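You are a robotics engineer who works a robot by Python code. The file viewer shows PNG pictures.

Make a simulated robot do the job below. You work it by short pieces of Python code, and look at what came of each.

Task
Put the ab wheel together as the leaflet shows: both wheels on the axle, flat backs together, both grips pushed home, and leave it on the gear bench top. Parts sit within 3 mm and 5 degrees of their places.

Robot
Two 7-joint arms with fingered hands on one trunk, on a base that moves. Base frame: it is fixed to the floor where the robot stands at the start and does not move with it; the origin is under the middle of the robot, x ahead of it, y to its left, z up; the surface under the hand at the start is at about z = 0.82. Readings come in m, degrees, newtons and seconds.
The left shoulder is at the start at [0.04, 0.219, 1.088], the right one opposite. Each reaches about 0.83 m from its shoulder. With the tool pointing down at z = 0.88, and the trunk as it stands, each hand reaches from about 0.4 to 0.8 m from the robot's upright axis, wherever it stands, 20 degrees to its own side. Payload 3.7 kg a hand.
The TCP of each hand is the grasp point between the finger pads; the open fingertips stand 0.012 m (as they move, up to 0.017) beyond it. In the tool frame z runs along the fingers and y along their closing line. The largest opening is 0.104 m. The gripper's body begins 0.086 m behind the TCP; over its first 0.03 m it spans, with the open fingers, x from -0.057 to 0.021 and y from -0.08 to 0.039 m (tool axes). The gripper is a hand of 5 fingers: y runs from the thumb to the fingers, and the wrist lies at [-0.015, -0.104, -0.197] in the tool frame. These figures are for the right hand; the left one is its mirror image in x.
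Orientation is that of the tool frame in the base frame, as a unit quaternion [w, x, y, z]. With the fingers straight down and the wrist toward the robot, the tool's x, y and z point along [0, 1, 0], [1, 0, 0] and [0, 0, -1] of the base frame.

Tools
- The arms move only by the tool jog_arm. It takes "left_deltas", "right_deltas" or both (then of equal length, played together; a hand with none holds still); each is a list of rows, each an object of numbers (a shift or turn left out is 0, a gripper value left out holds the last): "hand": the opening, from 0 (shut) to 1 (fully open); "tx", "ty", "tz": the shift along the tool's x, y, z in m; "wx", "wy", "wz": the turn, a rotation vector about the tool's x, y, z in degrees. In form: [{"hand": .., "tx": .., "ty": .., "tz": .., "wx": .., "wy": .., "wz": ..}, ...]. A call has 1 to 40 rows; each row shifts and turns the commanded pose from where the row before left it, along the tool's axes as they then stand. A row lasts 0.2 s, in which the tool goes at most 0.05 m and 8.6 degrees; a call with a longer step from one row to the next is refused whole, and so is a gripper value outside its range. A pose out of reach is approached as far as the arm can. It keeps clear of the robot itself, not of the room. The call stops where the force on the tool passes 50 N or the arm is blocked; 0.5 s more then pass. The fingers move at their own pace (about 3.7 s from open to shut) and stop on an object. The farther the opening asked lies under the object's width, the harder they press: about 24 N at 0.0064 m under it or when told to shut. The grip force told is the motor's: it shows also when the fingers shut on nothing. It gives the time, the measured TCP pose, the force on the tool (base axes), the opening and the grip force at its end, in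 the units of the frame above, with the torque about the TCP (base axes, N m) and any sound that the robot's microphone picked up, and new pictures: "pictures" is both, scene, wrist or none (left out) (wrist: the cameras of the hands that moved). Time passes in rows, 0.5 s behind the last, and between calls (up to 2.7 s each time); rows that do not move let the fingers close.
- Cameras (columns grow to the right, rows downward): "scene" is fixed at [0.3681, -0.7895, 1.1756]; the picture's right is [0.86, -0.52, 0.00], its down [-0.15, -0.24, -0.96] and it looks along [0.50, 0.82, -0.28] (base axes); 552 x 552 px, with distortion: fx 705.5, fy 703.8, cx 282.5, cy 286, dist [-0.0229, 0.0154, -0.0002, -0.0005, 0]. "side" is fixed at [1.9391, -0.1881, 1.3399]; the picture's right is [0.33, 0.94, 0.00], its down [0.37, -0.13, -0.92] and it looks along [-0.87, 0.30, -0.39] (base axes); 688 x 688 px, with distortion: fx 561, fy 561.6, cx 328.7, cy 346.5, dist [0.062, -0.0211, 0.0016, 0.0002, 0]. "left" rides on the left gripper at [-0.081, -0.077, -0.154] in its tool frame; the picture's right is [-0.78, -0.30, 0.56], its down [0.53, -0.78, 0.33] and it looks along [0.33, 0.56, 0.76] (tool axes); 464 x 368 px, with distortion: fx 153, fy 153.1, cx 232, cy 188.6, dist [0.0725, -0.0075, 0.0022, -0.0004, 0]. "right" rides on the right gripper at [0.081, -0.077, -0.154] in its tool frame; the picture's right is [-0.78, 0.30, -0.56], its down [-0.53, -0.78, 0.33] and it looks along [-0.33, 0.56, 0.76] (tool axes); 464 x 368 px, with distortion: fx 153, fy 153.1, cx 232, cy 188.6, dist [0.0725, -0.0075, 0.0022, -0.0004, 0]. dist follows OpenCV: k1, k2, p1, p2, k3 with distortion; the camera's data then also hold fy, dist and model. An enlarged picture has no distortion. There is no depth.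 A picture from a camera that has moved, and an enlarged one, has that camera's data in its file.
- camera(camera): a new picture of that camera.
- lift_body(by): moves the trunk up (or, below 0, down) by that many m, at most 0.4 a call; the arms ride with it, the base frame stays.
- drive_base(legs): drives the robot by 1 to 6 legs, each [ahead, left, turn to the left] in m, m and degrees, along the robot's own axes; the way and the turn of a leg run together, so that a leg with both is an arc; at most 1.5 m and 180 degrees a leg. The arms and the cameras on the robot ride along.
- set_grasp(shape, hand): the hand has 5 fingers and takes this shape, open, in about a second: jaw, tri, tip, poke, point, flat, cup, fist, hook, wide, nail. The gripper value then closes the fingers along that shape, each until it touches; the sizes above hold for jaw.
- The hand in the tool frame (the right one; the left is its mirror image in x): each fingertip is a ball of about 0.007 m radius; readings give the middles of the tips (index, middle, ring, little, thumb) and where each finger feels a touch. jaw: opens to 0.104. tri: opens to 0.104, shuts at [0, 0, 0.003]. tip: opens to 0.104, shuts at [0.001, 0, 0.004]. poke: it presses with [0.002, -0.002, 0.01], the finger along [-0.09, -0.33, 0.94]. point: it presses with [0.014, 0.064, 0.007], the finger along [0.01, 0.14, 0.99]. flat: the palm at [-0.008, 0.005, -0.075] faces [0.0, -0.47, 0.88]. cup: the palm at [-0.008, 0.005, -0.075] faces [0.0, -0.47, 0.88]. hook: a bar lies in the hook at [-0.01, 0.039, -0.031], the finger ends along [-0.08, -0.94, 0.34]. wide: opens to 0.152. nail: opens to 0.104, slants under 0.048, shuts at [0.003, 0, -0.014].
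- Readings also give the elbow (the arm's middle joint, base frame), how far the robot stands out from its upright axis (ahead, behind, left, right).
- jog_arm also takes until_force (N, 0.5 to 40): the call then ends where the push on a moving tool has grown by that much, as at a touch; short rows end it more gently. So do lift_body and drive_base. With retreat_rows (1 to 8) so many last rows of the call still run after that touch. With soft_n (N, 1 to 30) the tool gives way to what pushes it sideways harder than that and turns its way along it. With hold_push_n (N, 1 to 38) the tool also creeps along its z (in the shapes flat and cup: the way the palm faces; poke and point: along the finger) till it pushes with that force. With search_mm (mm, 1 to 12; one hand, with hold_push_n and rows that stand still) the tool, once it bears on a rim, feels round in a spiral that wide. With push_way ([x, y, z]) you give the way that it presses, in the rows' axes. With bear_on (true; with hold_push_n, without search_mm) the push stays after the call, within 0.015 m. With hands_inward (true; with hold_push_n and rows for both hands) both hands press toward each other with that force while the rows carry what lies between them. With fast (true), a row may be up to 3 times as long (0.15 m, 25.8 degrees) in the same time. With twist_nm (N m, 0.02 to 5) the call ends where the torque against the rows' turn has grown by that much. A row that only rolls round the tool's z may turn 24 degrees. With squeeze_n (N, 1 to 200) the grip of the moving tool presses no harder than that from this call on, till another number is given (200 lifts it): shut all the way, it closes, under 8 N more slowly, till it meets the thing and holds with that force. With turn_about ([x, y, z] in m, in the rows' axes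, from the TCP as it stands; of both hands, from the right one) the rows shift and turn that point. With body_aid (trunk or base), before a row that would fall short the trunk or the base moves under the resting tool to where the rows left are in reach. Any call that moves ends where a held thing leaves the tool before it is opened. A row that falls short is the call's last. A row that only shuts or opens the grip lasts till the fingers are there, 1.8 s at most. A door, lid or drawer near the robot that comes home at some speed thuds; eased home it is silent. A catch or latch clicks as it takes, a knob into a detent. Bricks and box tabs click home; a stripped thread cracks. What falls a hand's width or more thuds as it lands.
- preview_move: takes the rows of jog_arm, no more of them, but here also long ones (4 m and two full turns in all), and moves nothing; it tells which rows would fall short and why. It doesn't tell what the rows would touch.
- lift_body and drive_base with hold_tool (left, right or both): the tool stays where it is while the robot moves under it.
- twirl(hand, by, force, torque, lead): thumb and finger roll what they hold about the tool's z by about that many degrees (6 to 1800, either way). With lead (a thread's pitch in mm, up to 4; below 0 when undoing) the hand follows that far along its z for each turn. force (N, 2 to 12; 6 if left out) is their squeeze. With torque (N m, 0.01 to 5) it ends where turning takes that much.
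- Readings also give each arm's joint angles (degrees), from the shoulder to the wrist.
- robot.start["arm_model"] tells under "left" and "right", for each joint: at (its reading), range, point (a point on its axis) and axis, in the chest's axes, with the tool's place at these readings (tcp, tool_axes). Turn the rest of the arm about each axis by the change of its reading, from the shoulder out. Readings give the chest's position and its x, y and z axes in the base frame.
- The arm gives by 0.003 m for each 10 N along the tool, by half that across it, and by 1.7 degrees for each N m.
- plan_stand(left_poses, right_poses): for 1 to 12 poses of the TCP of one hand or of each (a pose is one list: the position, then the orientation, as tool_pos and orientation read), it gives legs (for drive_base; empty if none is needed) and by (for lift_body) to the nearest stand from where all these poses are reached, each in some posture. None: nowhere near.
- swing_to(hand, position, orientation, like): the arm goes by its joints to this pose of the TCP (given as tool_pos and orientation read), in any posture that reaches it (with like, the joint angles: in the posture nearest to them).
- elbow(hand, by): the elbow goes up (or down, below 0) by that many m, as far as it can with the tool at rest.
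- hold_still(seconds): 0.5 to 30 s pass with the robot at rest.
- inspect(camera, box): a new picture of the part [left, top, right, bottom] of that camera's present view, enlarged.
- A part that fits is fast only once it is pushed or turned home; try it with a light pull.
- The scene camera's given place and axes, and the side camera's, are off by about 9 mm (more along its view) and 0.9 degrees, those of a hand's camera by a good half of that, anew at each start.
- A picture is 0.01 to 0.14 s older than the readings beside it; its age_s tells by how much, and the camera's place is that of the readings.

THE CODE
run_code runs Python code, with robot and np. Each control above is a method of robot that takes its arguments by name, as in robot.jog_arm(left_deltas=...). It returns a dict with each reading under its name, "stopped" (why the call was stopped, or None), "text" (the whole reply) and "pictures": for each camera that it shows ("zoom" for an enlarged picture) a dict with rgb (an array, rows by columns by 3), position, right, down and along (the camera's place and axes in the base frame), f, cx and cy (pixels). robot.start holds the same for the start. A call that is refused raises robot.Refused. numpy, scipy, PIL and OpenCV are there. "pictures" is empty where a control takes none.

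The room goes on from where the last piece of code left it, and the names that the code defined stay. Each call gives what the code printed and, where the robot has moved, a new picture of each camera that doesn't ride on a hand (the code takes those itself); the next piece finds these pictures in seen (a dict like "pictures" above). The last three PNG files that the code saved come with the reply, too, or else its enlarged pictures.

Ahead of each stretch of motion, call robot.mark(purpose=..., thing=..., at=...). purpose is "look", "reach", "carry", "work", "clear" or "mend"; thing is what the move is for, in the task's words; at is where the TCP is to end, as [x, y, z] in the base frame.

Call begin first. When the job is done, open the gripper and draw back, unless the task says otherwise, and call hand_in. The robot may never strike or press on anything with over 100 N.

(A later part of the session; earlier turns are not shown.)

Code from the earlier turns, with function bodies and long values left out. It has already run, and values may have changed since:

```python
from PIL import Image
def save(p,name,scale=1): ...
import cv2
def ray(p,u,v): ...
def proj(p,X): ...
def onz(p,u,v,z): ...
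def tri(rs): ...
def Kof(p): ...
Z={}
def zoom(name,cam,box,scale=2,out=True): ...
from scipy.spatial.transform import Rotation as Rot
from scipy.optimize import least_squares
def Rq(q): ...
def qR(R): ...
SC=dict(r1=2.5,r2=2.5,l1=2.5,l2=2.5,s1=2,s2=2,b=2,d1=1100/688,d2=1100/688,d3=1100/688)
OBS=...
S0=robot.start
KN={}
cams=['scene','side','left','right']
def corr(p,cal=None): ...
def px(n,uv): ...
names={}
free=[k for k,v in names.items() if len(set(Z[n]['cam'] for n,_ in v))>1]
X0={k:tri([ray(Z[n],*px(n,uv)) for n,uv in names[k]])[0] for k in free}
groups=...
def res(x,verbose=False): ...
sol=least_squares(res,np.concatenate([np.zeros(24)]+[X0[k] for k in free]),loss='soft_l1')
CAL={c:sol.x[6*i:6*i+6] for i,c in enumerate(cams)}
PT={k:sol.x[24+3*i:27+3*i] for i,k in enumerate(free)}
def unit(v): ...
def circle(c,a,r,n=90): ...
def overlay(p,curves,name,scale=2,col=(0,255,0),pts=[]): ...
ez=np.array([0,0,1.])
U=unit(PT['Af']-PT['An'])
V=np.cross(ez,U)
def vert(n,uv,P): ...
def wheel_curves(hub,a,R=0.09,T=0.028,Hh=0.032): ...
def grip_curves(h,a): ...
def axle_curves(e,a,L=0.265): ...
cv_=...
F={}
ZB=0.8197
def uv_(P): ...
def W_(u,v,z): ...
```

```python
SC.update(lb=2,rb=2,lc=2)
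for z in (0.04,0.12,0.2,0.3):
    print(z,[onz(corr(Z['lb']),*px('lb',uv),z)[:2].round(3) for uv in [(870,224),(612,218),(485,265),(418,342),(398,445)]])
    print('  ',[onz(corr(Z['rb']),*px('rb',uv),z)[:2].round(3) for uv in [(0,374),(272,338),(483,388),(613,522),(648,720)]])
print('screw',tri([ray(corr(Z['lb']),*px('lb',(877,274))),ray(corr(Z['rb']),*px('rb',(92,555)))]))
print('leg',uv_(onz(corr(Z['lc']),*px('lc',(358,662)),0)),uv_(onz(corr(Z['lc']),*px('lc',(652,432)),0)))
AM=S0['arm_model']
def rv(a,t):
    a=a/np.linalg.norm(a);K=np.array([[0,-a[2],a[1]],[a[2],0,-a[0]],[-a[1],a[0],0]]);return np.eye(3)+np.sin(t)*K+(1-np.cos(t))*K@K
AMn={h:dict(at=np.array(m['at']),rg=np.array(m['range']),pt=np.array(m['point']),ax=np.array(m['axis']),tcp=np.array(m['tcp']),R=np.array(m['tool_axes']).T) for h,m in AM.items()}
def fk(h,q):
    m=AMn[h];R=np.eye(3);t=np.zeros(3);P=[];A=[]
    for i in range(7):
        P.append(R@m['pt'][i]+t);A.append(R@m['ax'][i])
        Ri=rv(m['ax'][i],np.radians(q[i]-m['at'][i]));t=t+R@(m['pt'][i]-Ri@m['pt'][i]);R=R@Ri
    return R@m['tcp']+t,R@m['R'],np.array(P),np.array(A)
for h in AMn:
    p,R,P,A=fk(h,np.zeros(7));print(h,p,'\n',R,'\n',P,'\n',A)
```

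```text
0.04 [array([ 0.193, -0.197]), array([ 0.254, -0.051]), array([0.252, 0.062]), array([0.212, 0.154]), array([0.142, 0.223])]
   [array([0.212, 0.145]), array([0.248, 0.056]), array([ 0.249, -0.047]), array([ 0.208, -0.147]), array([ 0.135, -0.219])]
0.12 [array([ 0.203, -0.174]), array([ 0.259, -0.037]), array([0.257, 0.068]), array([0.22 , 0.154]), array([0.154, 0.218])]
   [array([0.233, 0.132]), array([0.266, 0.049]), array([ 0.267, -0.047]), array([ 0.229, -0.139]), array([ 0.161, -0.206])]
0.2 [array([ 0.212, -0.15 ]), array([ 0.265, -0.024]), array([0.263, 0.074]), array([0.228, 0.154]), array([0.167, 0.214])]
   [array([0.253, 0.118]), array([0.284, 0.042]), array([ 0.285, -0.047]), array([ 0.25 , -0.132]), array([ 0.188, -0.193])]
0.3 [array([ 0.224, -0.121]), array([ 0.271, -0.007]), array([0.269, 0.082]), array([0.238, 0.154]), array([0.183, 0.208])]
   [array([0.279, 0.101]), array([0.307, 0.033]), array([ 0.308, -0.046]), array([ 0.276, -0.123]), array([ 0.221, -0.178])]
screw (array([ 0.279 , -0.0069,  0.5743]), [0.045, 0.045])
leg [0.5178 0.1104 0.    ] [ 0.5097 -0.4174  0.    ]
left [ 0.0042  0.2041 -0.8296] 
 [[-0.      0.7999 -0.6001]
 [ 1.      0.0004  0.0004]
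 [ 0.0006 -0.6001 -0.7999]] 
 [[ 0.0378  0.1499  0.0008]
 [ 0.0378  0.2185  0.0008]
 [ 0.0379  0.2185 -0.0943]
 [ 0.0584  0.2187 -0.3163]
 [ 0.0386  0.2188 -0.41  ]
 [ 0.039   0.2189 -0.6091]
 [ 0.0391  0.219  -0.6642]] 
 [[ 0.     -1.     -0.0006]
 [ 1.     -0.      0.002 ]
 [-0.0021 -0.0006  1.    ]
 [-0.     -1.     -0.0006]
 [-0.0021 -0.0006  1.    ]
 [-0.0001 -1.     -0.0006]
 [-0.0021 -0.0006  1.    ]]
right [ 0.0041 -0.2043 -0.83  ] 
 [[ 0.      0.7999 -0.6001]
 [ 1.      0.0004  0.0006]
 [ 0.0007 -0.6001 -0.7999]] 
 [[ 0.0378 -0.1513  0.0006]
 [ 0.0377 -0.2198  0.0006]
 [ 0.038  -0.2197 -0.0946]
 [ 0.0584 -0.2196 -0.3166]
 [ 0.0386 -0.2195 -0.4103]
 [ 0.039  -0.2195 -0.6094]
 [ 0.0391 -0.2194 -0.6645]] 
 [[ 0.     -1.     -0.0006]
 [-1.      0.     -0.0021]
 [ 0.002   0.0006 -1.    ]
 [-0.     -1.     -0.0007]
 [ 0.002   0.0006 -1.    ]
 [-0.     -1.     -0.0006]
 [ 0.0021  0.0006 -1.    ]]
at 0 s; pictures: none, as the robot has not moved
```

```python
import time
# planning in the bench frame (u,v,z)
eu,ev=np.array([1.,0,0]),np.array([0,1.,0])
B=np.stack([U,V,ez],1)
def Rxz(x,z):
    z=unit(z);x=np.array(x,float);x=unit(x-(x@z)*z);return np.stack([x,np.cross(z,x),z],1)
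def Ryz(y,z):
    z=unit(z);y=np.array(y,float);y=unit(y-(y@z)*z);return np.stack([np.cross(y,z),y,z],1)
def rd(a,deg): return rv(np.array(a,float),np.radians(deg))
def logR(R): return Rot.from_matrix(R).as_rotvec()
def swivel(h,P):
    n=unit(P[5]-P[1]);e=P[3]-P[1];e=e-(e@n)*n;dn=unit(-ez+n[2]*n);out=np.cross(n,dn)*(1 if h=='left' else -1)
    return np.degrees(np.arctan2(e@out,e@dn))
def cost(h,q,sw0=75):
    m=AMn[h];mg=np.minimum(q-m['rg'][:,0],m['rg'][:,1]-q)
    return np.sum(np.exp(-mg/8))*3+((swivel(h,fk(h,q)[2])-sw0)/60)**2
def ikstep(h,q,p,R,n=6,sw0=75):
    m=AMn[h];q=np.array(q,float)
    for it in range(n):
        pp,RR,P,A=fk(h,q)
        e=np.concatenate([p-pp,0.3*logR(R@RR.T)])
        J=np.vstack([np.cross(A,pp-P).T,0.3*A.T])
        dq=np.degrees(J.T@np.linalg.solve(J@J.T+1e-5*np.eye(6),e))
        if it<n-2:
            nv=np.linalg.svd(J)[2][-1];g=(cost(h,q+nv,sw0)-cost(h,q-nv,sw0))/2
            dq=dq-nv*np.clip(g*100,-2,2)
        dq*=min(1,15/np.abs(dq).max());q=np.clip(q+dq,m['rg'][:,0],m['rg'][:,1])
    pp,RR,P,A=fk(h,q)
    return q,np.linalg.norm(p-pp),np.degrees(np.linalg.norm(logR(R@RR.T)))
def simulate(h,q,seq,verbose=True):
    q=np.array(q,float);out=[]
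    for nm,st,p,R in seq:
        C=rd(ez,st[2]);c=np.array([st[0],st[1],st[3]])
        p1=C.T@(np.array(p)-c);R1=C.T@R
        p0,R0,_,_=fk(h,q);w=logR(R0.T@R1)
        N=int(max(np.linalg.norm(p1-p0)/0.03,np.degrees(np.linalg.norm(w))/8,2))+1;worst=0;mm=999
        for k in range(1,N+1):
            q,ep,er=ikstep(h,q,p0+(p1-p0)*k/N,R0@Rot.from_rotvec(w*k/N).as_matrix());worst=max(worst,ep*1000,er)
            mm=min(mm,np.minimum(q-AMn[h]['rg'][:,0],AMn[h]['rg'][:,1]-q).min())
        P=fk(h,q)[2]
        if verbose: print('%-6s %-10s'%(h,nm),q.round(0),'err %.1f margin %.0f sw %.0f'%(worst,mm,swivel(h,P)),'elbow',(C@P[3]+c).round(2))
        out.append(q.copy())
    return out
def over(pitch): return Rxz(ev,[np.sin(np.radians(pitch)),0,-np.cos(np.radians(pitch))])
def under(pitch): return Rxz(-ev,[np.sin(np.radians(pitch)),0,-np.cos(np.radians(pitch))])
sA=(0.22,-0.07,0,1.087);sB=(0.22,-0.26,0,1.087)
print('2a')
simulate('right',AMn['right']['at'],[('G2',sA,[0.826,0,0.85],Rxz(-eu,-ez)),('join',sA,[0.8,-0.15,0.98],over(50)),('pre',sB,[0.82,-0.42,0.913],over(45)),('in',sB,[0.82,-0.24,0.913],over(45)),('place',sB,[1.04,-0.33,0.905],over(45))])
Lw=[('Wpick',sB,[0.849,-0.162,0.848],Rxz(eu,-ez)),('Wstand',sB,[0.82,-0.2,0.993],Rxz(eu,ev)),('Wrel',sB,[0.82,-0.23,1.06],Rxz(eu,ev)),('hub',sB,[0.626,-0.254,0.852],Rxz(eu+ev,-ez)),('hubpre',sB,[0.82,-0.01,0.93],Rxz(eu,-ev)),('hubin',sB,[0.82,-0.11,0.92],Rxz(eu,-ev))]
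simulate('left',AMn['left']['at'],[('axle',sA,[0.74,-0.089,0.85],Rxz(eu,-ez)),('join',sA,[0.8,-0.09,0.98],over(0))]+Lw+[('G1',sB,[0.67,0,0.85],Rxz(-eu+0.001*ev,-ez)),('gpre',sB,[0.82,0.0,0.92],over(20)),('gin',sB,[0.82,-0.12,0.92],over(20)),('place',sB,[1.04,-0.21,0.905],over(30))])
print('2b')
simulate('right',AMn['right']['at'],[('G1',sB,[0.63,0,0.85],Rxz(-eu,-ez)),('join',sB,[0.6,-0.2,0.95],Rxz(-eu,-ez)),('pre',sB,[0.82,-0.46,0.913],under(90)),('in',sB,[0.82,-0.28,0.913],under(90)),('place',sB,[1.04,-0.37,0.905],under(100))])
_=simulate('left',AMn['left']['at'],[('axle',sB,[0.74,-0.089,0.85],Rxz(eu,-ez)),('join',sB,[0.8,-0.2,0.95],Rxz(eu,-ez))]+Lw+[('G2',sB,[0.826,0,0.85],Rxz(eu,-ez)),('gpre',sB,[0.82,0.0,0.92],over(40)),('gin',sB,[0.82,-0.12,0.92],over(40)),('place',sB,[1.04,-0.21,0.905],over(50))])
```

```text
2a
right  G2         [  82.   -8.  -66.   22.  -81.   73. -171.] err 75.5 margin 0 sw 64 elbow [ 0.57 -0.23  1.06]
right  join       [ 112.   24. -128.  118. -164.   84.  -57.] err 37.3 margin 0 sw 123 elbow [ 0.54 -0.41  1.19]
right  pre        [ 116.   26. -147.  115. -164.   73.  -40.] err 48.7 margin 0 sw 137 elbow [ 0.52 -0.61  1.2 ]
right  in         [ 110.   -1. -135.   98. -160.   79.  -45.] err 2.6 margin 0 sw 137 elbow [ 0.56 -0.46  1.18]
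right  place      [  90.   -3. -139.   33. -164.   29.  -55.] err 4.5 margin 0 sw 138 elbow [ 0.57 -0.45  1.08]
left   axle       [ 75.  18. -73.  72.  97. -69. -42.] err 0.0 margin 13 sw 72 elbow [0.56 0.23 1.02]
left   join       [ 95.  10. -80.  78.  58. -87.  66.] err 0.0 margin 28 sw 84 elbow [0.57 0.18 1.12]
left   Wpick      [ 83.   7. -70.  20. 106. -83. -81.] err 0.0 margin 18 sw 70 elbow [ 0.57 -0.02  1.05]
left   Wstand     [  95.  -23. -113.    2.   76. -112.  -68.] err 90.7 margin 0 sw -65 elbow [ 0.54 -0.18  1.11]
left   Wrel       [ 101.  -23. -119.    2.   79. -114.  -70.] err 125.7 margin 0 sw -57 elbow [ 0.54 -0.18  1.13]
left   hub        [ -66.  -23. -106.    2.  101.  -52. -172.] err 1121.0 margin 0 sw 116 elbow [-0.   -0.18  0.98]
left   hubpre     [  -3.  -23. -115.    2.   84. -115. -172.] err 1053.1 margin 0 sw -162 elbow [ 0.24 -0.18  0.8 ]
left   hubin      [ -40.  -23. -134.    2.   66.  -97. -172.] err 1077.2 margin 0 sw 159 elbow [ 0.06 -0.18  0.88]
left   G1         [  19.  -23.  -44.    2.  152. -115. -172.] err 1077.8 margin 0 sw 176 elbow [ 0.37 -0.18  0.82]
left   gpre       [ 170.  -23.  -13.    2.  144. -115. -172.] err 965.3 margin 0 sw -99 elbow [ 0.29 -0.17  1.38]
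left   gin        [ 164.  -23. -101.    2.   77. -107. -172.] err 707.4 margin 0 sw -23 elbow [ 0.34 -0.18  1.36]
left   place      [  -4.  -23. -114.    2.   77.  -67. -172.] err 1107.4 margin 0 sw -166 elbow [ 0.23 -0.18  0.8 ]
2b
right  G1         [  82.  -14.  -87.   62.  -89.   55. -172.] err 25.1 margin 0 sw 82 elbow [ 0.56 -0.38  1.05]
right  join       [  82.   21.  -69.  105.  -88.   73. -172.] err 15.6 margin 0 sw 72 elbow [ 0.56 -0.57  1.05]
right  pre        [ 143.   -2. -147.  122. -164.   28. -172.] err 238.3 margin 0 sw 162 elbow [ 0.46 -0.46  1.33]
right  in         [ 146.  -23. -147.  102. -143.   14. -172.] err 152.2 margin 0 sw 178 elbow [ 0.43 -0.35  1.32]
right  place      [ 122.  -18. -147.   69. -163.    7. -172.] err 338.5 margin 0 sw 161 elbow [ 0.52 -0.37  1.23]
left   axle       [ 71.  41. -66.  77. 105. -78. -59.] err 0.0 margin 15 sw 73 elbow [0.5  0.15 1.02]
left   join       [ 88.  19. -71.  53. 108. -82. -56.] err 0.0 margin 33 sw 73 elbow [0.56 0.04 1.08]
left   Wpick      [ 83.   8. -73.  20. 110. -82. -82.] err 0.0 margin 18 sw 74 elbow [ 0.57 -0.02  1.06]
left   Wstand     [  95.  -23. -115.    2.   78. -112.  -68.] err 90.2 margin 0 sw -63 elbow [ 0.54 -0.18  1.11]
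left   Wrel       [ 101.  -23. -120.    2.   81. -114.  -70.] err 125.3 margin 0 sw -55 elbow [ 0.54 -0.18  1.13]
left   hub        [ -66.  -23.  -92.    2.  117.  -54. -172.] err 1128.4 margin 0 sw 102 elbow [-0.   -0.18  0.97]
left   hubpre     [ -36.  -23. -124.    2.   77. -111. -172.] err 1062.8 margin 0 sw 154 elbow [ 0.08 -0.18  0.86]
left   hubin      [  38.  -23.  -76.    2.  120. -115. -172.] err 1114.4 margin 0 sw -130 elbow [ 0.44 -0.18  0.87]
left   G2         [ -66.  -23.  -86.    2.  123.  -52. -172.] err 1316.8 margin 0 sw 96 elbow [-0.   -0.18  0.97]
left   gpre       [ 140.  -22.   -3.    2.  163. -115. -172.] err 1154.1 margin 0 sw -152 elbow [ 0.43 -0.16  1.33]
left   gin        [  30.   42.  -42.  132.  144.   43. -124.] err 580.6 margin 0 sw 54 elbow [0.39 0.16 0.88]
left   place      [ 69.  -3. -58.  30. 141.  27. -88.] err 0.0 margin 16 sw 53 elbow [ 0.56 -0.07  0.98]
at 0 s; pictures: none, as the robot has not moved
```

```python
RT0=np.array([[0,0.8,-0.6],[1,0,0],[0,-0.6,-0.8]])
def ik_all(h,p,R,sws=np.arange(-20,150,5.)):
    # p,R in chest frame; mirror the right arm on the left
    p=np.array(p,float);R=np.array(R,float);M=np.diag([1,-1,1.])
    if h=='right': p=M@p;R=M@R@np.diag([-1,1,1.])
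    S=np.array([0.0378,0.219,0.0008]);Wp=p+R@np.array([0.015,-0.104,-0.197])
    a=np.array([0.02,0,-0.317]);b=np.array([-0.02,0,-0.293]);d=np.linalg.norm(Wp-S)
    la,lb=np.linalg.norm(a),np.linalg.norm(b);c=(d*d-la*la-lb*lb)/(2*la*lb)
    if abs(c)>1: return None
    q4=np.degrees(np.arccos(c)+np.arctan2(.02,.317)+np.arctan2(.02,.293));R4=rd([0,-1,0],q4)
    w0=a+R4@b;n0=unit(w0);e0=unit(a-(a@n0)*n0);F0=np.stack([n0,e0,np.cross(n0,e0)],1)
    n=unit(Wp-S);dn=unit(-ez+n[2]*n);out=np.cross(n,dn);s=np.radians(sws)
    e=np.outer(np.cos(s),dn)+np.outer(np.sin(s),out);N=np.tile(n,(len(s),1))
    R3=np.stack([N,e,np.cross(N,e)],2)@F0.T
    E=Rot.from_matrix(R3).as_euler('YXZ',degrees=True);E[:,0]*=-1
    Wq=Rot.from_matrix(np.transpose(R3@R4,(0,2,1))@R@RT0.T).as_euler('ZYZ',degrees=True);Wq[:,1]*=-1
    wrap=lambda x:(x+180)%360-180
    W2=np.stack([wrap(Wq[:,0]+180),-Wq[:,1],wrap(Wq[:,2]+180)],1)
    Q=np.stack([np.hstack([E,np.full((len(s),1),q4),w]) for w in (Wq,W2)])
    el=S+R3@a
    if h=='right': el=el@M;Wp=M@Wp
    rg=AMn[h]['rg'];mg=np.minimum(Q-rg[:,0],rg[:,1]-Q).min(2)
    return Q,mg,el,Wp,sws
import warnings;warnings.filterwarnings('ignore')
def show(h,nm,st,p,R,sws=np.array([20,45,70,95.])):
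    C=rd(ez,st[2]);c=np.array([st[0],st[1],st[3]])
    r=ik_all(h,C.T@(np.array(p)-c),C.T@R,sws)
    if r is None: print(h,nm,'out of reach');return
    Q,mg,el,Wp,_=r
    print(h,nm,'wrist',(C@Wp+c).round(2))
    for i,s in enumerate(sws): print('    sw',s,Q[0,i].round(0).astype(int),'m %.0f'%mg[0,i],Q[1,i,4:].round(0).astype(int),'m %.0f'%mg[1,i],(C@el[i]+c).round(2))
show('right','start',(0.003,0.001,0,1.087),S0['right_tool_pos'],Rq(S0['right_orientation']))
sB=(0.22,-0.25,0,1.087)
show('right','G1',sB,[0.634,0,0.85],Rxz(-eu,-ez))
show('right','join',sB,[0.6,-0.14,0.93],Rxz(-eu,-ez))
glass=lambda p:rd(eu,-90)@under(p)
for p_ in (70,90):
    show('right','stab%d'%p_,sB,[0.849,-0.242,1.10],glass(p_))
    show('right','up%d'%p_,sB,[0.849,-0.555,0.913],under(p_))
    show('right','in%d'%p_,sB,[0.849,-0.423,0.913],under(p_))
show('right','place',sB,[1.04,-0.36,0.905],under(100))
```

```text
right start wrist [ 0.48 -0.14  1.19]
    sw 20.0 [  62    5  -19   92   14 -114   21] m 1 [-166  114 -159] m -2 [ 0.33 -0.24  0.96]
    sw 45.0 [  71   20  -39   92   37 -106   39] m 9 [-143  106 -141] m 9 [ 0.33 -0.31  1.  ]
    sw 70.0 [ 86  31 -64  92  56 -93  52] m 22 [-124   93 -128] m 22 [ 0.32 -0.36  1.08]
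    sw 95.0 [106  34 -93  92  72 -76  60] m 39 [-108   76 -120] m 39 [ 0.3  -0.38  1.16]
right G1 wrist [ 0.65 -0.1   1.05]
    sw 20.0 [ 53 -25 -42  65  43 -86 -30] m -2 [-137   86  150] m -2 [ 0.49 -0.32  0.93]
    sw 45.0 [ 63 -17 -60  65  62 -75 -22] m 6 [-118   75  158] m 6 [ 0.53 -0.36  0.96]
    sw 70.0 [ 76 -13 -78  65  81 -62 -17] m 10 [-99  62 163] m 9 [ 0.55 -0.38  1.02]
    sw 95.0 [ 89 -12 -97  65 102 -48 -18] m 11 [-78  48 162] m 10 [ 0.56 -0.38  1.08]
right join wrist [ 0.62 -0.24  1.13]
    sw 20.0 [  50  -10  -34  100   54 -109  -19] m 6 [-126  109  161] m 6 [ 0.51 -0.4   0.9 ]
    sw 45.0 [ 63   3 -51 100  71 -92 -10] m 23 [-109   92  170] m 2 [ 0.55 -0.47  0.95]
    sw 70.0 [ 79  12 -70 100  85 -72  -6] m 35 [-95  72 174] m -2 [ 0.57 -0.52  1.03]
    sw 95.0 [ 98  15 -91 100 102 -53  -7] m 38 [-78  53 173] m -1 [ 0.57 -0.53  1.13]
right stab70 wrist [ 0.7  -0.08  1.09]
    sw 20.0 [  69  -33  -33   37  -74 -105  161] m -10 [106 105 -19] m -10 [ 0.51 -0.29  1.01]
    sw 45.0 [  75  -28  -53   37  -49 -112  166] m -5 [131 112 -14] m -5 [ 0.52 -0.31  1.03]
    sw 70.0 [  83  -24  -74   37  -22 -117  173] m -2 [158 117  -7] m -2 [ 0.54 -0.32  1.06]
    sw 95.0 [  91  -24  -94   37    6 -118 -178] m -6 [-174  118    2] m -10 [ 0.54 -0.32  1.09]
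right up70 wrist [ 0.7  -0.54  1.08]
    sw 20.0 [  44   20   -8   94   22 -101 -171] m 1 [-158  101    9] m 6 [ 0.48 -0.58  0.89]
    sw 45.0 [  50   37  -29   94   40  -92 -155] m 17 [-140   92   25] m 23 [ 0.47 -0.65  0.94]
    sw 70.0 [  67   50  -58   94   56  -78 -142] m 30 [-124   78   38] m 37 [ 0.46 -0.7   1.01]
    sw 95.0 [  94   53  -98   94   69  -61 -133] m 39 [-111   61   47] m 49 [ 0.46 -0.71  1.1 ]
right in70 wrist [ 0.7  -0.41  1.08]
    sw 20.0 [  47    8  -20   94   13 -104 -159] m 11 [-167  104   21] m -3 [ 0.5  -0.51  0.89]
    sw 45.0 [  56   23  -40   94   32  -97 -141] m 18 [-148   97   39] m 16 [ 0.51 -0.58  0.94]
    sw 70.0 [  72   34  -66   94   49  -84 -127] m 31 [-131   84   53] m 31 [ 0.52 -0.63  1.01]
    sw 95.0 [  93   37  -96   94   63  -69 -116] m 46 [-117   69   64] m 46 [ 0.52 -0.64  1.1 ]
right stab90 wrist [ 0.65 -0.14  1.09]
    sw 20.0 [ 54 -22 -39  73 -66 -91 145] m 1 [114  91 -35] m 1 [ 0.5  -0.34  0.93]
    sw 45.0 [  65  -13  -56   73  -45 -104  154] m 10 [135 104 -26] m 10 [ 0.54 -0.38  0.97]
    sw 70.0 [  78   -7  -75   73  -21 -113  167] m 2 [159 113 -13] m 2 [ 0.57 -0.41  1.03]
    sw 95.0 [  93   -5  -94   73    5 -115 -176] m -4 [-175  115    4] m -11 [ 0.57 -0.42  1.1 ]
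right up90 wrist [ 0.65 -0.54  1.02]
    sw 20.0 [  30   20   -4  104   17  -79 -171] m 1 [-163   79    9] m 1 [ 0.42 -0.58  0.84]
    sw 45.0 [  35   39  -23  104   26  -71 -152] m 20 [-154   71   28] m 10 [ 0.42 -0.66  0.89]
    sw 70.0 [  51   54  -52  104   33  -61 -132] m 40 [-147   61   48] m 17 [ 0.42 -0.72  0.97]
    sw 95.0 [  85   59  -96  104   36  -49 -112] m 40 [-144   49   68] m 20 [ 0.44 -0.73  1.07]
right in90 wrist [ 0.65 -0.41  1.02]
    sw 20.0 [  34   10  -21  105    2  -83 -157] m 15 [-178   83   23] m -14 [ 0.45 -0.52  0.84]
    sw 45.0 [  44   27  -40  105   14  -80 -137] m 35 [-166   80   43] m -2 [ 0.47 -0.6   0.89]
    sw 70.0 [  62   38  -67  105   24  -73 -117] m 39 [-156   73   63] m 8 [ 0.49 -0.65  0.97]
    sw 95.0 [ 86  41 -99 105  31 -64 -97] m 39 [-149   64   83] m 15 [ 0.51 -0.66  1.07]
right place wrist [ 0.83 -0.34  0.97]
    sw 20.0 [  63   -5  -25   34   -8  -37 -149] m 18 [172  37  31] m -8 [ 0.55 -0.43  0.96]
    sw 45.0 [  68    0  -49   34    6  -37 -136] m 23 [-174   37   44] m -10 [ 0.56 -0.46  0.98]
    sw 70.0 [  74    4  -73   34   19  -36 -124] m 27 [-161   36   56] m 3 [ 0.56 -0.47  1.  ]
    sw 95.0 [  81    4  -97   34   33  -32 -111] m 27 [-147   32   69] m 17 [ 0.57 -0.47  1.03]
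at 0 s; pictures: none, as the robot has not moved
```

```python
sA=(0.22,-0.07,0,1.087)
show('right','G2',sA,[0.84,0,0.85],Rxz(-eu,-ez))
show('right','G1 fwd',(0.2,0,0,1.087),[0.656,0,0.85],Rxz(eu,-ez))
show('right','join',sA,[0.78,-0.15,0.98],over(50))
sB=(0.22,-0.25,0,1.087)
for p_ in (50,):
    show('right','stab%d'%p_,sB,[0.849,-0.242,1.08],rd(eu,-90)@over(p_))
    show('right','up%d'%p_,sB,[0.849,-0.535,0.913],over(p_))
    show('right','in%d'%p_,sB,[0.849,-0.40,0.913],over(p_))
show('right','place',sB,[1.04,-0.34,0.905],over(50))
show('left','G1',sB,[0.656,0,0.85],Rxz(-eu,-ez))
show('left','G1',sA,[0.656,0,0.85],Rxz(-eu,-ez))
show('left','G2',sB,[0.84,0,0.85],Rxz(eu,-ez))
```

```text
right G2 out of reach
right G1 fwd wrist [0.64 0.1  1.05]
    sw 20.0 [  51  -20  -40   72  -16 -145  115] m -30 [164 145 -65] m -30 [ 0.48 -0.1   0.91]
    sw 45.0 [  62  -11  -58   72   25 -143  141] m -28 [-155  143  -39] m -28 [ 0.51 -0.14  0.95]
    sw 70.0 [  75   -5  -77   72   58 -133  158] m -18 [-122  133  -22] m -18 [ 0.54 -0.17  1.01]
    sw 95.0 [  89   -5  -97   72   82 -119  164] m -4 [-98 119 -16] m -4 [ 0.55 -0.17  1.08]
right join wrist [ 0.56 -0.16  1.03]
    sw 20.0 [ 28   7 -31 121 -25 -68  33] m 23 [ 155   68 -147] m 9 [ 0.42 -0.32  0.82]
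    sw 45.0 [ 42  23 -49 121 -21 -77  55] m 23 [ 159   77 -125] m 5 [ 0.47 -0.4   0.88]
    sw 70.0 [ 63  33 -72 121 -14 -83  77] m 23 [ 166   83 -103] m -2 [ 0.51 -0.45  0.97]
    sw 95.0 [  88   35 -100  121   -5  -87   99] m 23 [175  87 -81] m -11 [ 0.53 -0.45  1.08]
right stab50 wrist [ 0.63 -0.2   1.1 ]
    sw 20.0 [ 50 -15 -38  89 -40 -69 -48] m 8 [140  69 132] m 8 [ 0.5  -0.38  0.9 ]
    sw 45.0 [ 62  -3 -55  89 -27 -79 -32] m 20 [153  79 148] m 11 [ 0.54 -0.43  0.95]
    sw 70.0 [ 77   4 -73  89 -12 -85 -15] m 27 [168  85 165] m -4 [ 0.57 -0.47  1.02]
    sw 95.0 [ 94   6 -94  89   4 -86   3] m 29 [-176   86 -177] m -12 [ 0.57 -0.48  1.11]
right up50 wrist [ 0.63 -0.55  0.96]
    sw 20.0 [ 20  20  -1 105  11 -37  10] m 39 [-169   37 -170] m -5 [ 0.38 -0.58  0.81]
    sw 45.0 [ 24  38 -19 105  -3 -36  45] m 39 [ 177   36 -135] m -13 [ 0.38 -0.66  0.86]
    sw 70.0 [ 39  54 -47 105 -16 -39  78] m 39 [ 164   39 -102] m -0 [ 0.39 -0.72  0.94]
    sw 95.0 [ 73  61 -92 105 -22 -46 107] m 39 [158  46 -73] m 6 [ 0.42 -0.74  1.04]
right in50 wrist [ 0.63 -0.42  0.96]
    sw 20.0 [ 24  12 -21 106 -18 -46  33] m 35 [ 162   46 -147] m 2 [ 0.4  -0.53  0.81]
    sw 45.0 [ 35  29 -41 106 -21 -53  59] m 38 [ 159   53 -121] m 5 [ 0.43 -0.61  0.86]
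    sw 70.0 [ 54  40 -67 106 -20 -60  82] m 38 [160  60 -98] m 4 [ 0.47 -0.66  0.94]
    sw 95.0 [  79   42 -100  106  -16  -67  104] m 38 [164  67 -76] m -0 [ 0.5  -0.67  1.04]
right place wrist [ 0.82 -0.36  0.95]
    sw 20.0 [ 60  -4 -25  37 -47 -19  66] m 19 [ 133   19 -114] m 19 [ 0.54 -0.44  0.95]
    sw 45.0 [ 65   2 -49  37 -38 -25  82] m 25 [142  25 -98] m 22 [ 0.55 -0.47  0.96]
    sw 70.0 [ 71   6 -73  37 -28 -29  97] m 29 [152  29 -83] m 12 [ 0.56 -0.48  0.99]
    sw 95.0 [ 79   6 -98  37 -17 -33 112] m 29 [163  33 -68] m 1 [ 0.57 -0.48  1.02]
left G1 wrist [ 0.64 -0.1   1.05]
    sw 20.0 [  37    9  -22  108  -29 -145   78] m -30 [ 151  145 -102] m -30 [0.46 0.01 0.85]
    sw 45.0 [  47   26  -41  108   17 -147  116] m -32 [-163  147  -64] m -32 [0.48 0.09 0.9 ]
    sw 70.0 [  65   37  -66  108   52 -135  144] m -20 [-128  135  -36] m -20 [0.5  0.15 0.99]
    sw 95.0 [  90   40  -98  108   73 -117  155] m -2 [-107  117  -25] m -2 [0.51 0.16 1.09]
left G1 wrist [ 0.64 -0.1   1.05]
    sw 20.0 [  45  -10  -39   90  -22 -150  104] m -35 [158 150 -76] m -35 [0.49 0.08 0.88]
    sw 45.0 [  57    1  -56   90   27 -150  141] m -35 [-153  150  -39] m -35 [0.53 0.14 0.92]
    sw 70.0 [  73    8  -76   90   62 -137  162] m -22 [-118  137  -18] m -22 [0.56 0.17 1.  ]
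    sw 95.0 [  90    9  -97   90   83 -119  169] m -4 [-97 119 -11] m -4 [0.57 0.18 1.08]
left G2 out of reach
at 0 s; pictures: none, as the robot has not moved
```

```python
zoom('rs','right',[225,90,385,368],2.5);zoom('ls','left',[225,0,464,90],2.5);zoom('rs2','right',[240,90,370,190],2.5)
print(proj(corr(Z['rs']),F['scene']['position'])*2.5,proj(corr(F['right']),F['scene']['position']),proj(corr(F['left']),F['scene']['position']),proj(corr(F['right']),F['side']['position']),proj(corr(Z['rs2']),F['side']['position'])*2.5)
```

```text
rs 218.3 151.6 137.3 (374, 464, 3)
ls 331.2 14.7 381.7 (374, 464, 3)
rs2 573.4 -29.4 364.7 (374, 464, 3)
[[2432.6665 2150.7425]] [[-864.9806 -767.6976]] [[-53.708  386.9136]] [[393.101  -85.9855]] [[ 1240.8915 -1333.3124]]
at 0 s; pictures: rs.png, ls.png, rs2.png
```

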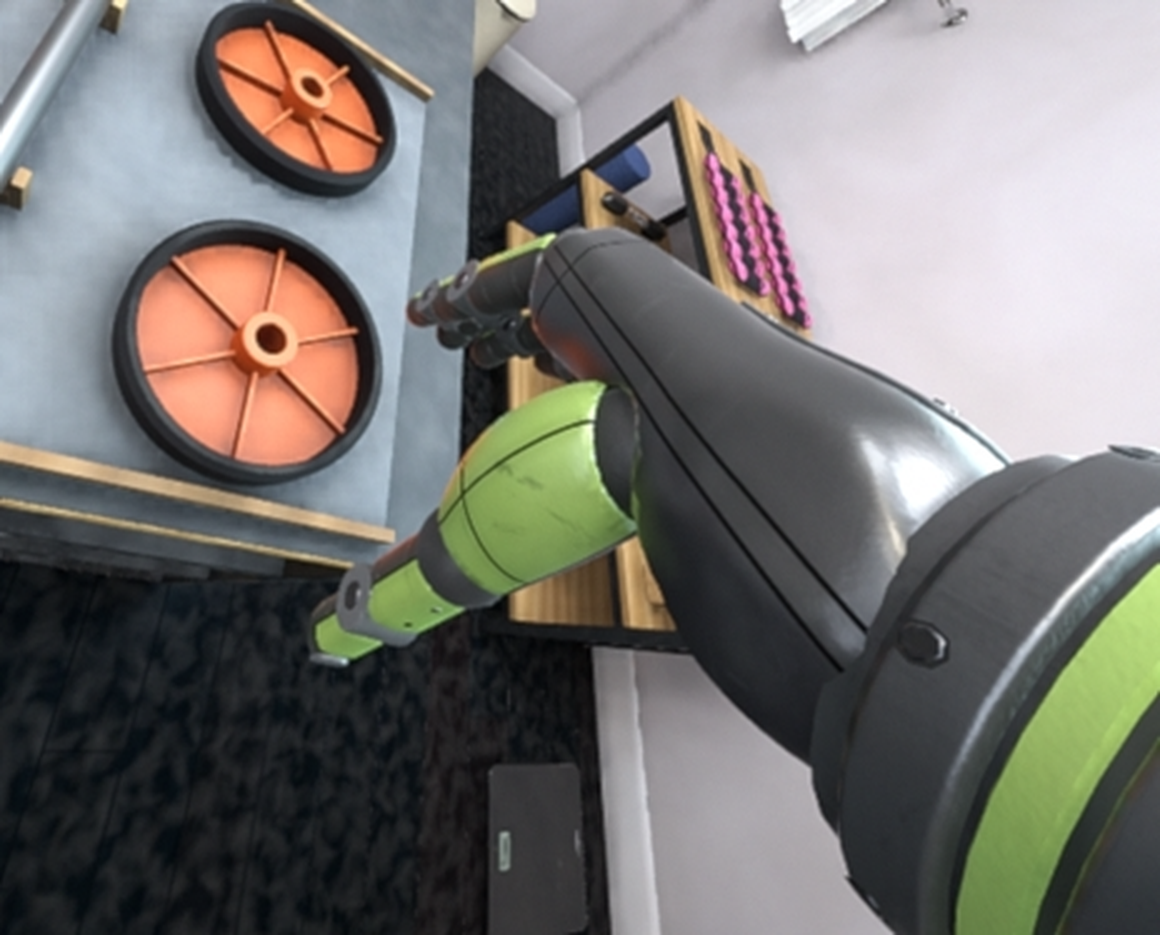

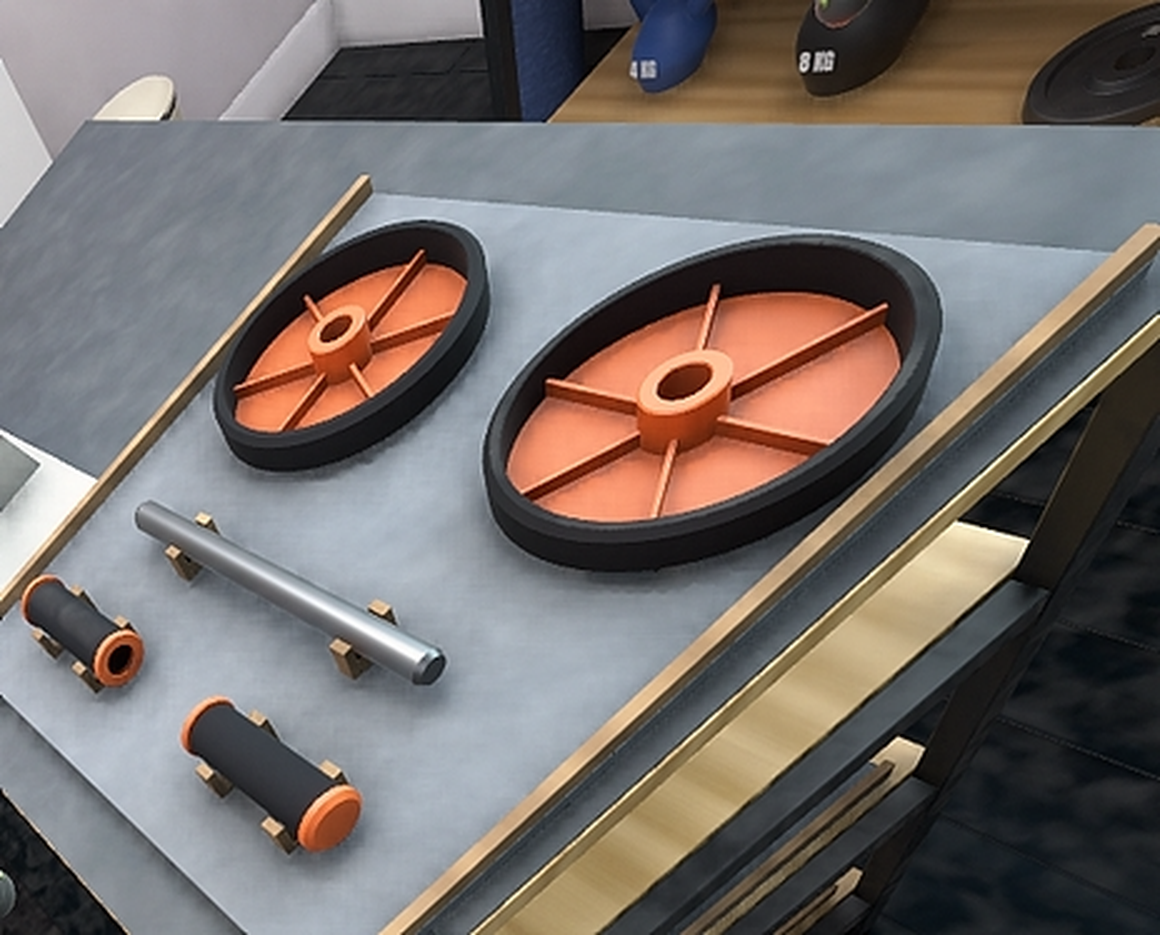

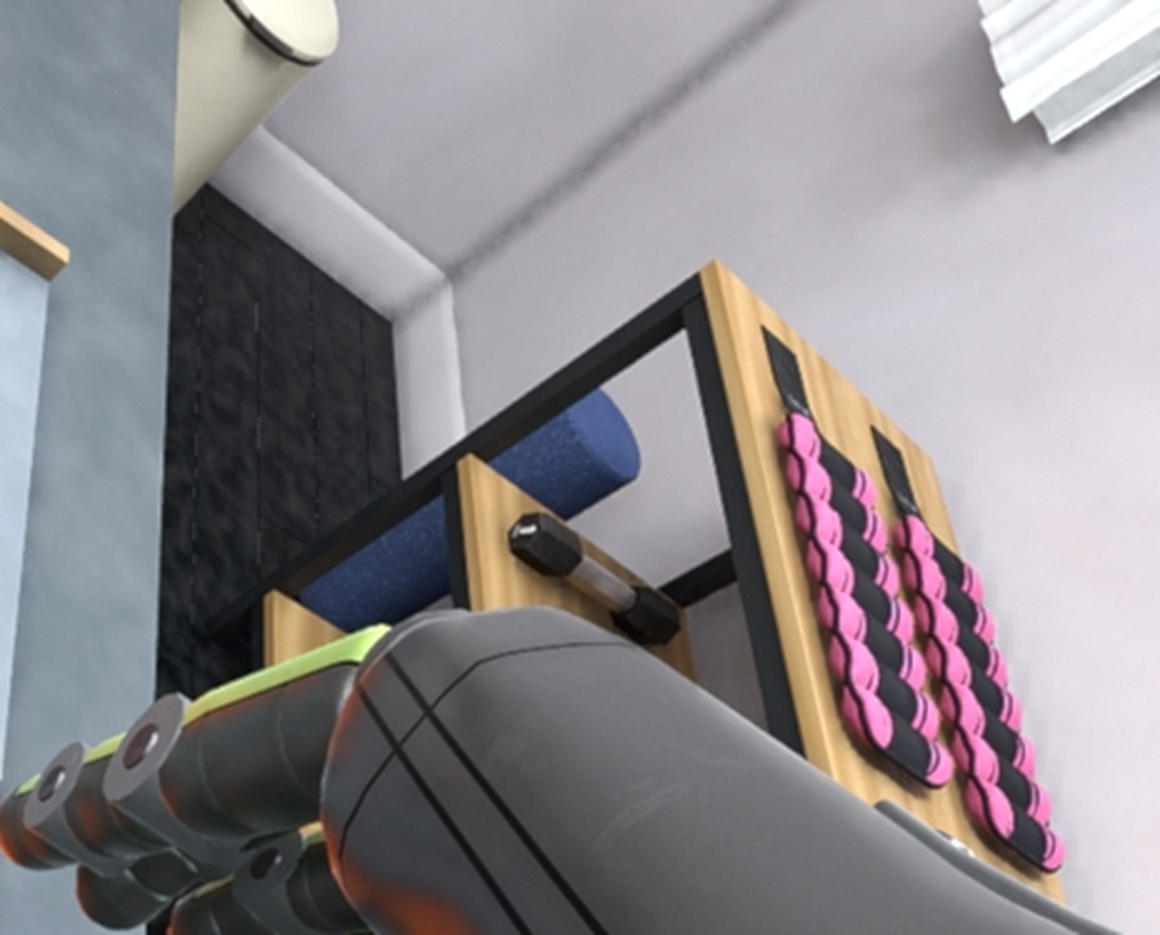

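```python
SC.update(rs=2.5,ls=2.5,rs2=2.5)
for nm,n,uv in [('shelf near leg','rs',(472,632)),('shelf far leg','rs2',(205,635)),('scale','rs',(488,768)),('scale','rs',(488,930)),('wall','rs',(597,700)),('corner','rs2',(392,320))]:
    print(nm,uv_(onz(corr(Z[n]),*px(n,uv),0)))
```

```text
shelf near leg [ 0.5012 -1.1954  0.    ]
shelf far leg [ 1.749  -1.2162  0.    ]
scale [ 0.229  -1.2535  0.    ]
scale [-0.0409 -1.258   0.    ]
wall [ 0.3758 -1.6559  0.    ]
corner [ 2.701  -1.6512  0.    ]
at 0 s; pictures: none, as the robot has not moved
```

```python
Z90=rd(ez,90)
def ov(p): return Z90@over(p)
sC=(0.83,-0.73,90,1.087)
sw=np.array([35,60,85.])
show('left','axle',sC,[0.755,-0.089,0.85],ov(8),sw)
show('right','G2',sC,[0.84,0,0.85],ov(12),sw)
show('left','join',sC,[0.83,-0.13,0.95],ov(8),sw)
show('right','join',sC,[0.897,-0.13,0.95],ov(52),sw)
show('right','stab',sC,[0.849,-0.242,1.06],rd(ev,-90)@ov(85),sw)
show('right','stab',sC,[0.849,-0.242,1.06],rd(ev,-90)@ov(70),sw)
print(rd(ev,-90)@ov(85))
show('right','up',sC,[1.112,-0.242,0.913],ov(48),sw)
show('right','in',sC,[0.979,-0.242,0.913],ov(48),sw)
hubR=rd(ev,-27)@ov(0);print(hubR)
for yaw in (0,-20,20,43): show('left','hub %d'%yaw,sC,[0.626,-0.2545,0.858],rd(ez,yaw)@hubR,sw)
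for roll in (65,85):
    Rr=rd(eu,-roll)@rd(ev,-90)@hubR
    show('left','hubpre %d'%roll,sC,[0.725,-0.242,0.92],Rr,sw)
    show('left','brace %d'%roll,sC,[0.89,-0.242,0.913],Rr,sw)
show('left','G1',sC,[0.656,0,0.85],ov(12),sw)
show('left','gin',sC,[0.83,-0.242,0.915],ov(18),sw)
```

```text
left axle wrist [ 0.74 -0.22  1.03]
    sw 35.0 [ 53   9 -39  80  12 -81  36] m 32 [-168   81 -144] m -4 [ 0.58 -0.43  0.91]
    sw 60.0 [ 65  19 -61  80  28 -76  52] m 39 [-152   76 -128] m 12 [ 0.53 -0.41  0.97]
    sw 85.0 [ 81  23 -87  80  42 -66  66] m 46 [-138   66 -114] m 26 [ 0.51 -0.4   1.04]
right G2 wrist [ 0.86 -0.14  1.02]
    sw 35.0 [ 68  -7 -41  40   8 -59  37] m 16 [-172   59 -143] m -8 [ 1.   -0.4   0.98]
    sw 60.0 [ 74  -2 -64  40  26 -57  47] m 21 [-154   57 -133] m 10 [ 1.02 -0.39  1.01]
    sw 85.0 [ 82   0 -87  40  44 -52  56] m 23 [-136   52 -124] m 23 [ 1.03 -0.38  1.05]
left join wrist [ 0.82 -0.26  1.13]
    sw 35.0 [ 63  -1 -40  84  11 -98  41] m 17 [-169   98 -139] m -5 [ 0.63 -0.4   0.96]
    sw 60.0 [ 75  10 -61  84  31 -92  57] m 23 [-149   92 -123] m 15 [ 0.57 -0.38  1.02]
    sw 85.0 [ 91  15 -83  84  48 -81  70] m 34 [-132   81 -110] m 32 [ 0.55 -0.38  1.09]
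right join wrist [ 0.91 -0.35  0.99]
    sw 35.0 [ 36  15 -43 110 -29 -63  52] m 34 [ 151   63 -128] m 13 [ 1.12 -0.5   0.85]
    sw 60.0 [ 53  27 -65 110 -23 -73  73] m 34 [ 157   73 -107] m 7 [ 1.18 -0.46  0.92]
    sw 85.0 [ 75  31 -91 110 -15 -80  94] m 34 [165  80 -86] m -1 [ 1.2  -0.42  1.01]
right stab wrist [ 0.94 -0.45  1.08]
    sw 35.0 [ 38  17 -40 135   5 -66 -57] m 9 [-175   66  123] m -11 [ 1.13 -0.49  0.86]
    sw 60.0 [ 57  31 -59 135   1 -65 -31] m 9 [-179   65  149] m -15 [ 1.2  -0.45  0.94]
    sw 85.0 [ 83  38 -86 135  -2 -65  -4] m 9 [178  65 176] m -14 [ 1.23 -0.43  1.06]
right stab wrist [ 0.88 -0.46  1.08]
    sw 35.0 [ 42   8 -49 132 -18 -80 -50] m 12 [162  80 130] m 2 [ 1.08 -0.47  0.86]
    sw 60.0 [ 61  20 -66 132 -12 -86 -27] m 12 [168  86 153] m -4 [ 1.14 -0.42  0.95]
    sw 85.0 [ 84  25 -87 132  -4 -90  -4] m 12 [176  90 176] m -12 [ 1.17 -0.4   1.06]
[[-0.     -0.9962  0.0872]
 [ 0.      0.0872  0.9962]
 [-1.      0.      0.    ]]
right up wrist [ 1.13 -0.46  0.97]
    sw 35.0 [ -5  31   4 134   5 -45  27] m 10 [-175   45 -153] m -11 [ 1.21 -0.69  0.82]
    sw 60.0 [ -3  53  -9 134 -11 -46  61] m 10 [ 169   46 -119] m -5 [ 1.3  -0.68  0.89]
    sw 85.0 [ 17  74 -39 134 -22 -53  91] m 10 [158  53 -89] m 6 [ 1.35 -0.65  0.99]
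right in wrist [ 0.99 -0.46  0.97]
    sw 35.0 [ 13  29 -33 135 -25 -65  48] m 9 [ 155   65 -132] m 9 [ 1.19 -0.61  0.82]
    sw 60.0 [ 32  45 -56 135 -26 -75  71] m 9 [ 154   75 -109] m 9 [ 1.26 -0.56  0.89]
    sw 85.0 [ 64  51 -92 135 -22 -85  93] m 9 [158  85 -87] m 6 [ 1.28 -0.5   0.99]
[[-0.891  0.     0.454]
 [ 0.     1.     0.   ]
 [-0.454  0.    -0.891]]
left hub 0 wrist [ 0.52 -0.36  1.03]
    sw 35.0 [ 22  35  -6 118  50 -85  36] m 26 [-130   85 -144] m 26 [ 0.43 -0.58  0.85]
    sw 60.0 [ 30  54 -26 118  59 -67  50] m 26 [-121   67 -130] m 26 [ 0.36 -0.58  0.93]
    sw 85.0 [ 62  69 -69 118  64 -47  62] m 26 [-116   47 -118] m 26 [ 0.32 -0.57  1.03]
left hub -20 wrist [ 0.49 -0.32  1.03]
    sw 35.0 [ 28  36  -7 106  67 -86  14] m 29 [-113   86 -166] m 6 [ 0.43 -0.55  0.87]
    sw 60.0 [ 36  54 -29 106  79 -67  21] m 38 [-101   67 -159] m 13 [ 0.36 -0.56  0.94]
    sw 85.0 [ 66  67 -71 106  92 -46  22] m 38 [ -88   46 -158] m 14 [ 0.33 -0.56  1.03]
left hub 20 wrist [ 0.56 -0.39  1.03]
    sw 35.0 [ 20  33 -11 126  31 -90  59] m 18 [-149   90 -121] m 15 [ 0.44 -0.58  0.84]
    sw 60.0 [ 30  53 -31 126  39 -76  78] m 18 [-141   76 -102] m 18 [ 0.36 -0.58  0.92]
    sw 85.0 [ 64  67 -73 126  42 -61  96] m 18 [-138   61  -84] m 18 [ 0.33 -0.56  1.03]
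left hub 43 wrist [ 0.62 -0.4   1.03]
    sw 35.0 [  24   29  -21  129   11 -103   82] m 12 [-169  103  -98] m -5 [ 0.46 -0.56  0.84]
    sw 60.0 [ 39  48 -43 129  24 -96 104] m 15 [-156   96  -76] m 8 [ 0.39 -0.54  0.92]
    sw 85.0 [ 71  58 -81 129  33 -85 125] m 15 [-147   85  -55] m 15 [ 0.35 -0.52  1.03]
left hubpre 65 wrist [ 0.56 -0.38  0.97]
    sw 35.0 [ 13  31 -10 120  64 -60 133] m 24 [-116   60  -47] m 24 [ 0.45 -0.61  0.83]
    sw 60.0 [ 23  51 -30 120  68 -39 145] m 24 [-112   39  -35] m 24 [ 0.37 -0.6   0.9 ]
    sw 85.0 [ 53  65 -70 120  61 -19 165] m 7 [-119   19  -15] m 24 [ 0.33 -0.57  1.  ]
left brace 65 wrist [ 0.72 -0.38  0.96]
    sw 35.0 [ 28  20 -41 117  33 -54 161] m 11 [-147   54  -19] m 17 [ 0.51 -0.54  0.83]
    sw 60.0 [  46   33  -64  117   28  -42 -174] m -2 [-152   42    6] m 12 [ 0.46 -0.49  0.9 ]
    sw 85.0 [  70   37  -92  117   14  -34 -140] m 27 [-166   34   40] m -2 [ 0.44 -0.44  1.  ]
left hubpre 85 wrist [ 0.56 -0.35  1.01]
    sw 35.0 [ 23  32 -12 118  69 -77 151] m 21 [-111   77  -29] m 26 [ 0.45 -0.57  0.85]
    sw 60.0 [ 34  51 -34 118  79 -56 158] m 14 [-101   56  -22] m 26 [ 0.37 -0.56  0.92]
    sw 85.0 [ 65  64 -74 118  88 -34 162] m 10 [-92  34 -18] m 26 [ 0.34 -0.55  1.03]
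left brace 85 wrist [ 0.72 -0.35  1.01]
    sw 35.0 [ 35  18 -39 114  47 -70 171] m 1 [-133   70   -9] m 30 [ 0.53 -0.5   0.85]
    sw 60.0 [  52   31  -61  114   52  -54 -173] m -1 [-128   54    7] m 30 [ 0.46 -0.46  0.92]
    sw 85.0 [  76   36  -89  114   51  -37 -154] m 18 [-129   37   26] m 30 [ 0.44 -0.43  1.02]
left G1 wrist [ 0.64 -0.14  1.02]
    sw 35.0 [ 60  13 -33  57  19 -62  22] m 36 [-161   62 -158] m 3 [ 0.55 -0.41  0.95]
    sw 60.0 [ 69  21 -58  57  34 -56  35] m 44 [-146   56 -145] m 18 [ 0.51 -0.41  0.99]
    sw 85.0 [ 81  24 -85  57  49 -48  47] m 47 [-131   48 -133] m 33 [ 0.5  -0.4   1.04]
left gin wrist [ 0.82 -0.4   1.07]
    sw 35.0 [  46    4  -49  117   -4 -107   48] m 8 [ 176  107 -132] m -12 [ 0.6  -0.46  0.87]
    sw 60.0 [  63   15  -67  117   14 -105   70] m 10 [-166  105 -110] m -2 [ 0.55 -0.41  0.95]
    sw 85.0 [ 84  20 -87 117  30 -97  91] m 18 [-150   97  -89] m 14 [ 0.52 -0.39  1.06]
at 0 s; pictures: none, as the robot has not moved
```

```python
HU=np.degrees(np.arctan2(U[1],U[0]))
ST=dict(S0)
def upd(r):
    global ST
    for k,v in r.items():
        if k!='pictures': ST[k]=v
    return r
def stand():
    x,y,hd=ST['robot x, y, heading'];p=uv_([x,y,0]);return np.array([p[0],p[1],hd-HU])
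def leg(a,b):
    th=np.radians(b[2]-a[2]);d=rd(ez,-a[2])[:2,:2]@(np.array(b[:2])-a[:2])
    if abs(th)<1e-4: return [float(d[0]),float(d[1]),0.0]
    Vm=np.array([[np.sin(th),-(1-np.cos(th))],[1-np.cos(th),np.sin(th)]])/th
    t=np.linalg.solve(Vm,d);return [float(t[0]),float(t[1]),float(np.degrees(th))]
def along(a,l,s):
    th=np.radians(l[2])*s
    Vm=np.array([[np.sin(th),-(1-np.cos(th))],[1-np.cos(th),np.sin(th)]])/th
    return np.r_[a[:2]+rd(ez,a[2])[:2,:2]@Vm@np.array(l[:2])*s,a[2]+l[2]*s]
a=stand();L1=leg(a,[0.48,-0.75,90]);print(a,L1)
for s in np.linspace(0.1,1,10):
    p=along(a,L1,s);print(p.round(3),np.linalg.norm(p[:2]-[0.51,-0.44]).round(3))
robot.mark(purpose='reach',thing='axle and grip, from the long side of the gear bench',at=W_(0.93,-0.15,0.997).tolist())
r=upd(robot.drive_base(legs=[[x*0.65 for x in L1]]));print(r['text']);print(stand(),along(a,L1,0.65))
```

```text
[  0.0001  -0.0026 -13.7771] [-0.09633231626954666, -1.0177955466744344, 103.77709613264211]
[-0.025 -0.102 -3.399] 0.633
[-0.031 -0.204  6.978] 0.59
[-0.019 -0.305 17.356] 0.546
[ 0.011 -0.402 27.734] 0.5
[ 0.058 -0.493 38.111] 0.455
[ 0.121 -0.574 48.489] 0.411
[ 0.197 -0.642 58.867] 0.372
[ 0.284 -0.695 69.245] 0.34
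[ 0.38  -0.731 79.622] 0.319
[ 0.48 -0.75 90.  ] 0.311
time_s: 4.2
left_tool_pos: [0.2413, -0.0835, 1.0821]
left_orientation: [-0.001, 0.193, 0.981, -0.001]
left_wrist_force: [-0.1, -0.1, 0.8]
left_ft_torque: [0.03, 0.0, -0.01]
left_width: 0.1036
left_finger_force: 0.0
left_shape: jaw
left_fingertips: [[-0.0057, 0.0578, 0.0035], [0.0118, 0.0589, 0.0042], [0.0277, 0.0593, -0.0002], [0.043, 0.0568, -0.0195], [0.0007, -0.0592, 0.0015]]
left_joint angles: [91.0, 55.1, -47.5, 122.4, 78.9, -110.0, 57.9]
left_elbow: [-0.0465, -0.1635, 1.1049]
right_tool_pos: [0.6397, -0.0659, 0.998]
right_orientation: [0.0, 0.193, 0.981, -0.001]
right_wrist_force: [0.0, -0.5, 0.3]
right_ft_torque: [0.02, 0.0, 0.0]
right_width: 0.1039
right_finger_force: 0.0
right_shape: jaw
right_fingertips: [[0.0053, 0.0578, 0.0031], [-0.0113, 0.0597, 0.0039], [-0.0281, 0.059, 0.0004], [-0.0433, 0.0561, -0.0187], [-0.0002, -0.0585, 0.0015]]
right_joint angles: [84.4, 30.0, -61.4, 91.8, -125.9, 94.3, -129.0]
right_elbow: [0.7593, -0.3919, 1.0696]
trunk travel left (down, up): [-0.326, 0.146]
robot x, y, heading: [0.3023, -0.5528, 67.8]
stands out: [0.657, 0.386, 0.548, 0.439]
chest position: [0.2998, -0.5531, 1.0876]
chest axes: [[0.3789, 0.9254, -0.002], [-0.9254, 0.3789, -0.0003], [0.0005, 0.002, 1.0]]
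cut short: leg 1
[ 0.163  -0.6086 54.1229] [ 0.1575 -0.6093 53.678 ]
at 4 s; pictures: scene, side
```

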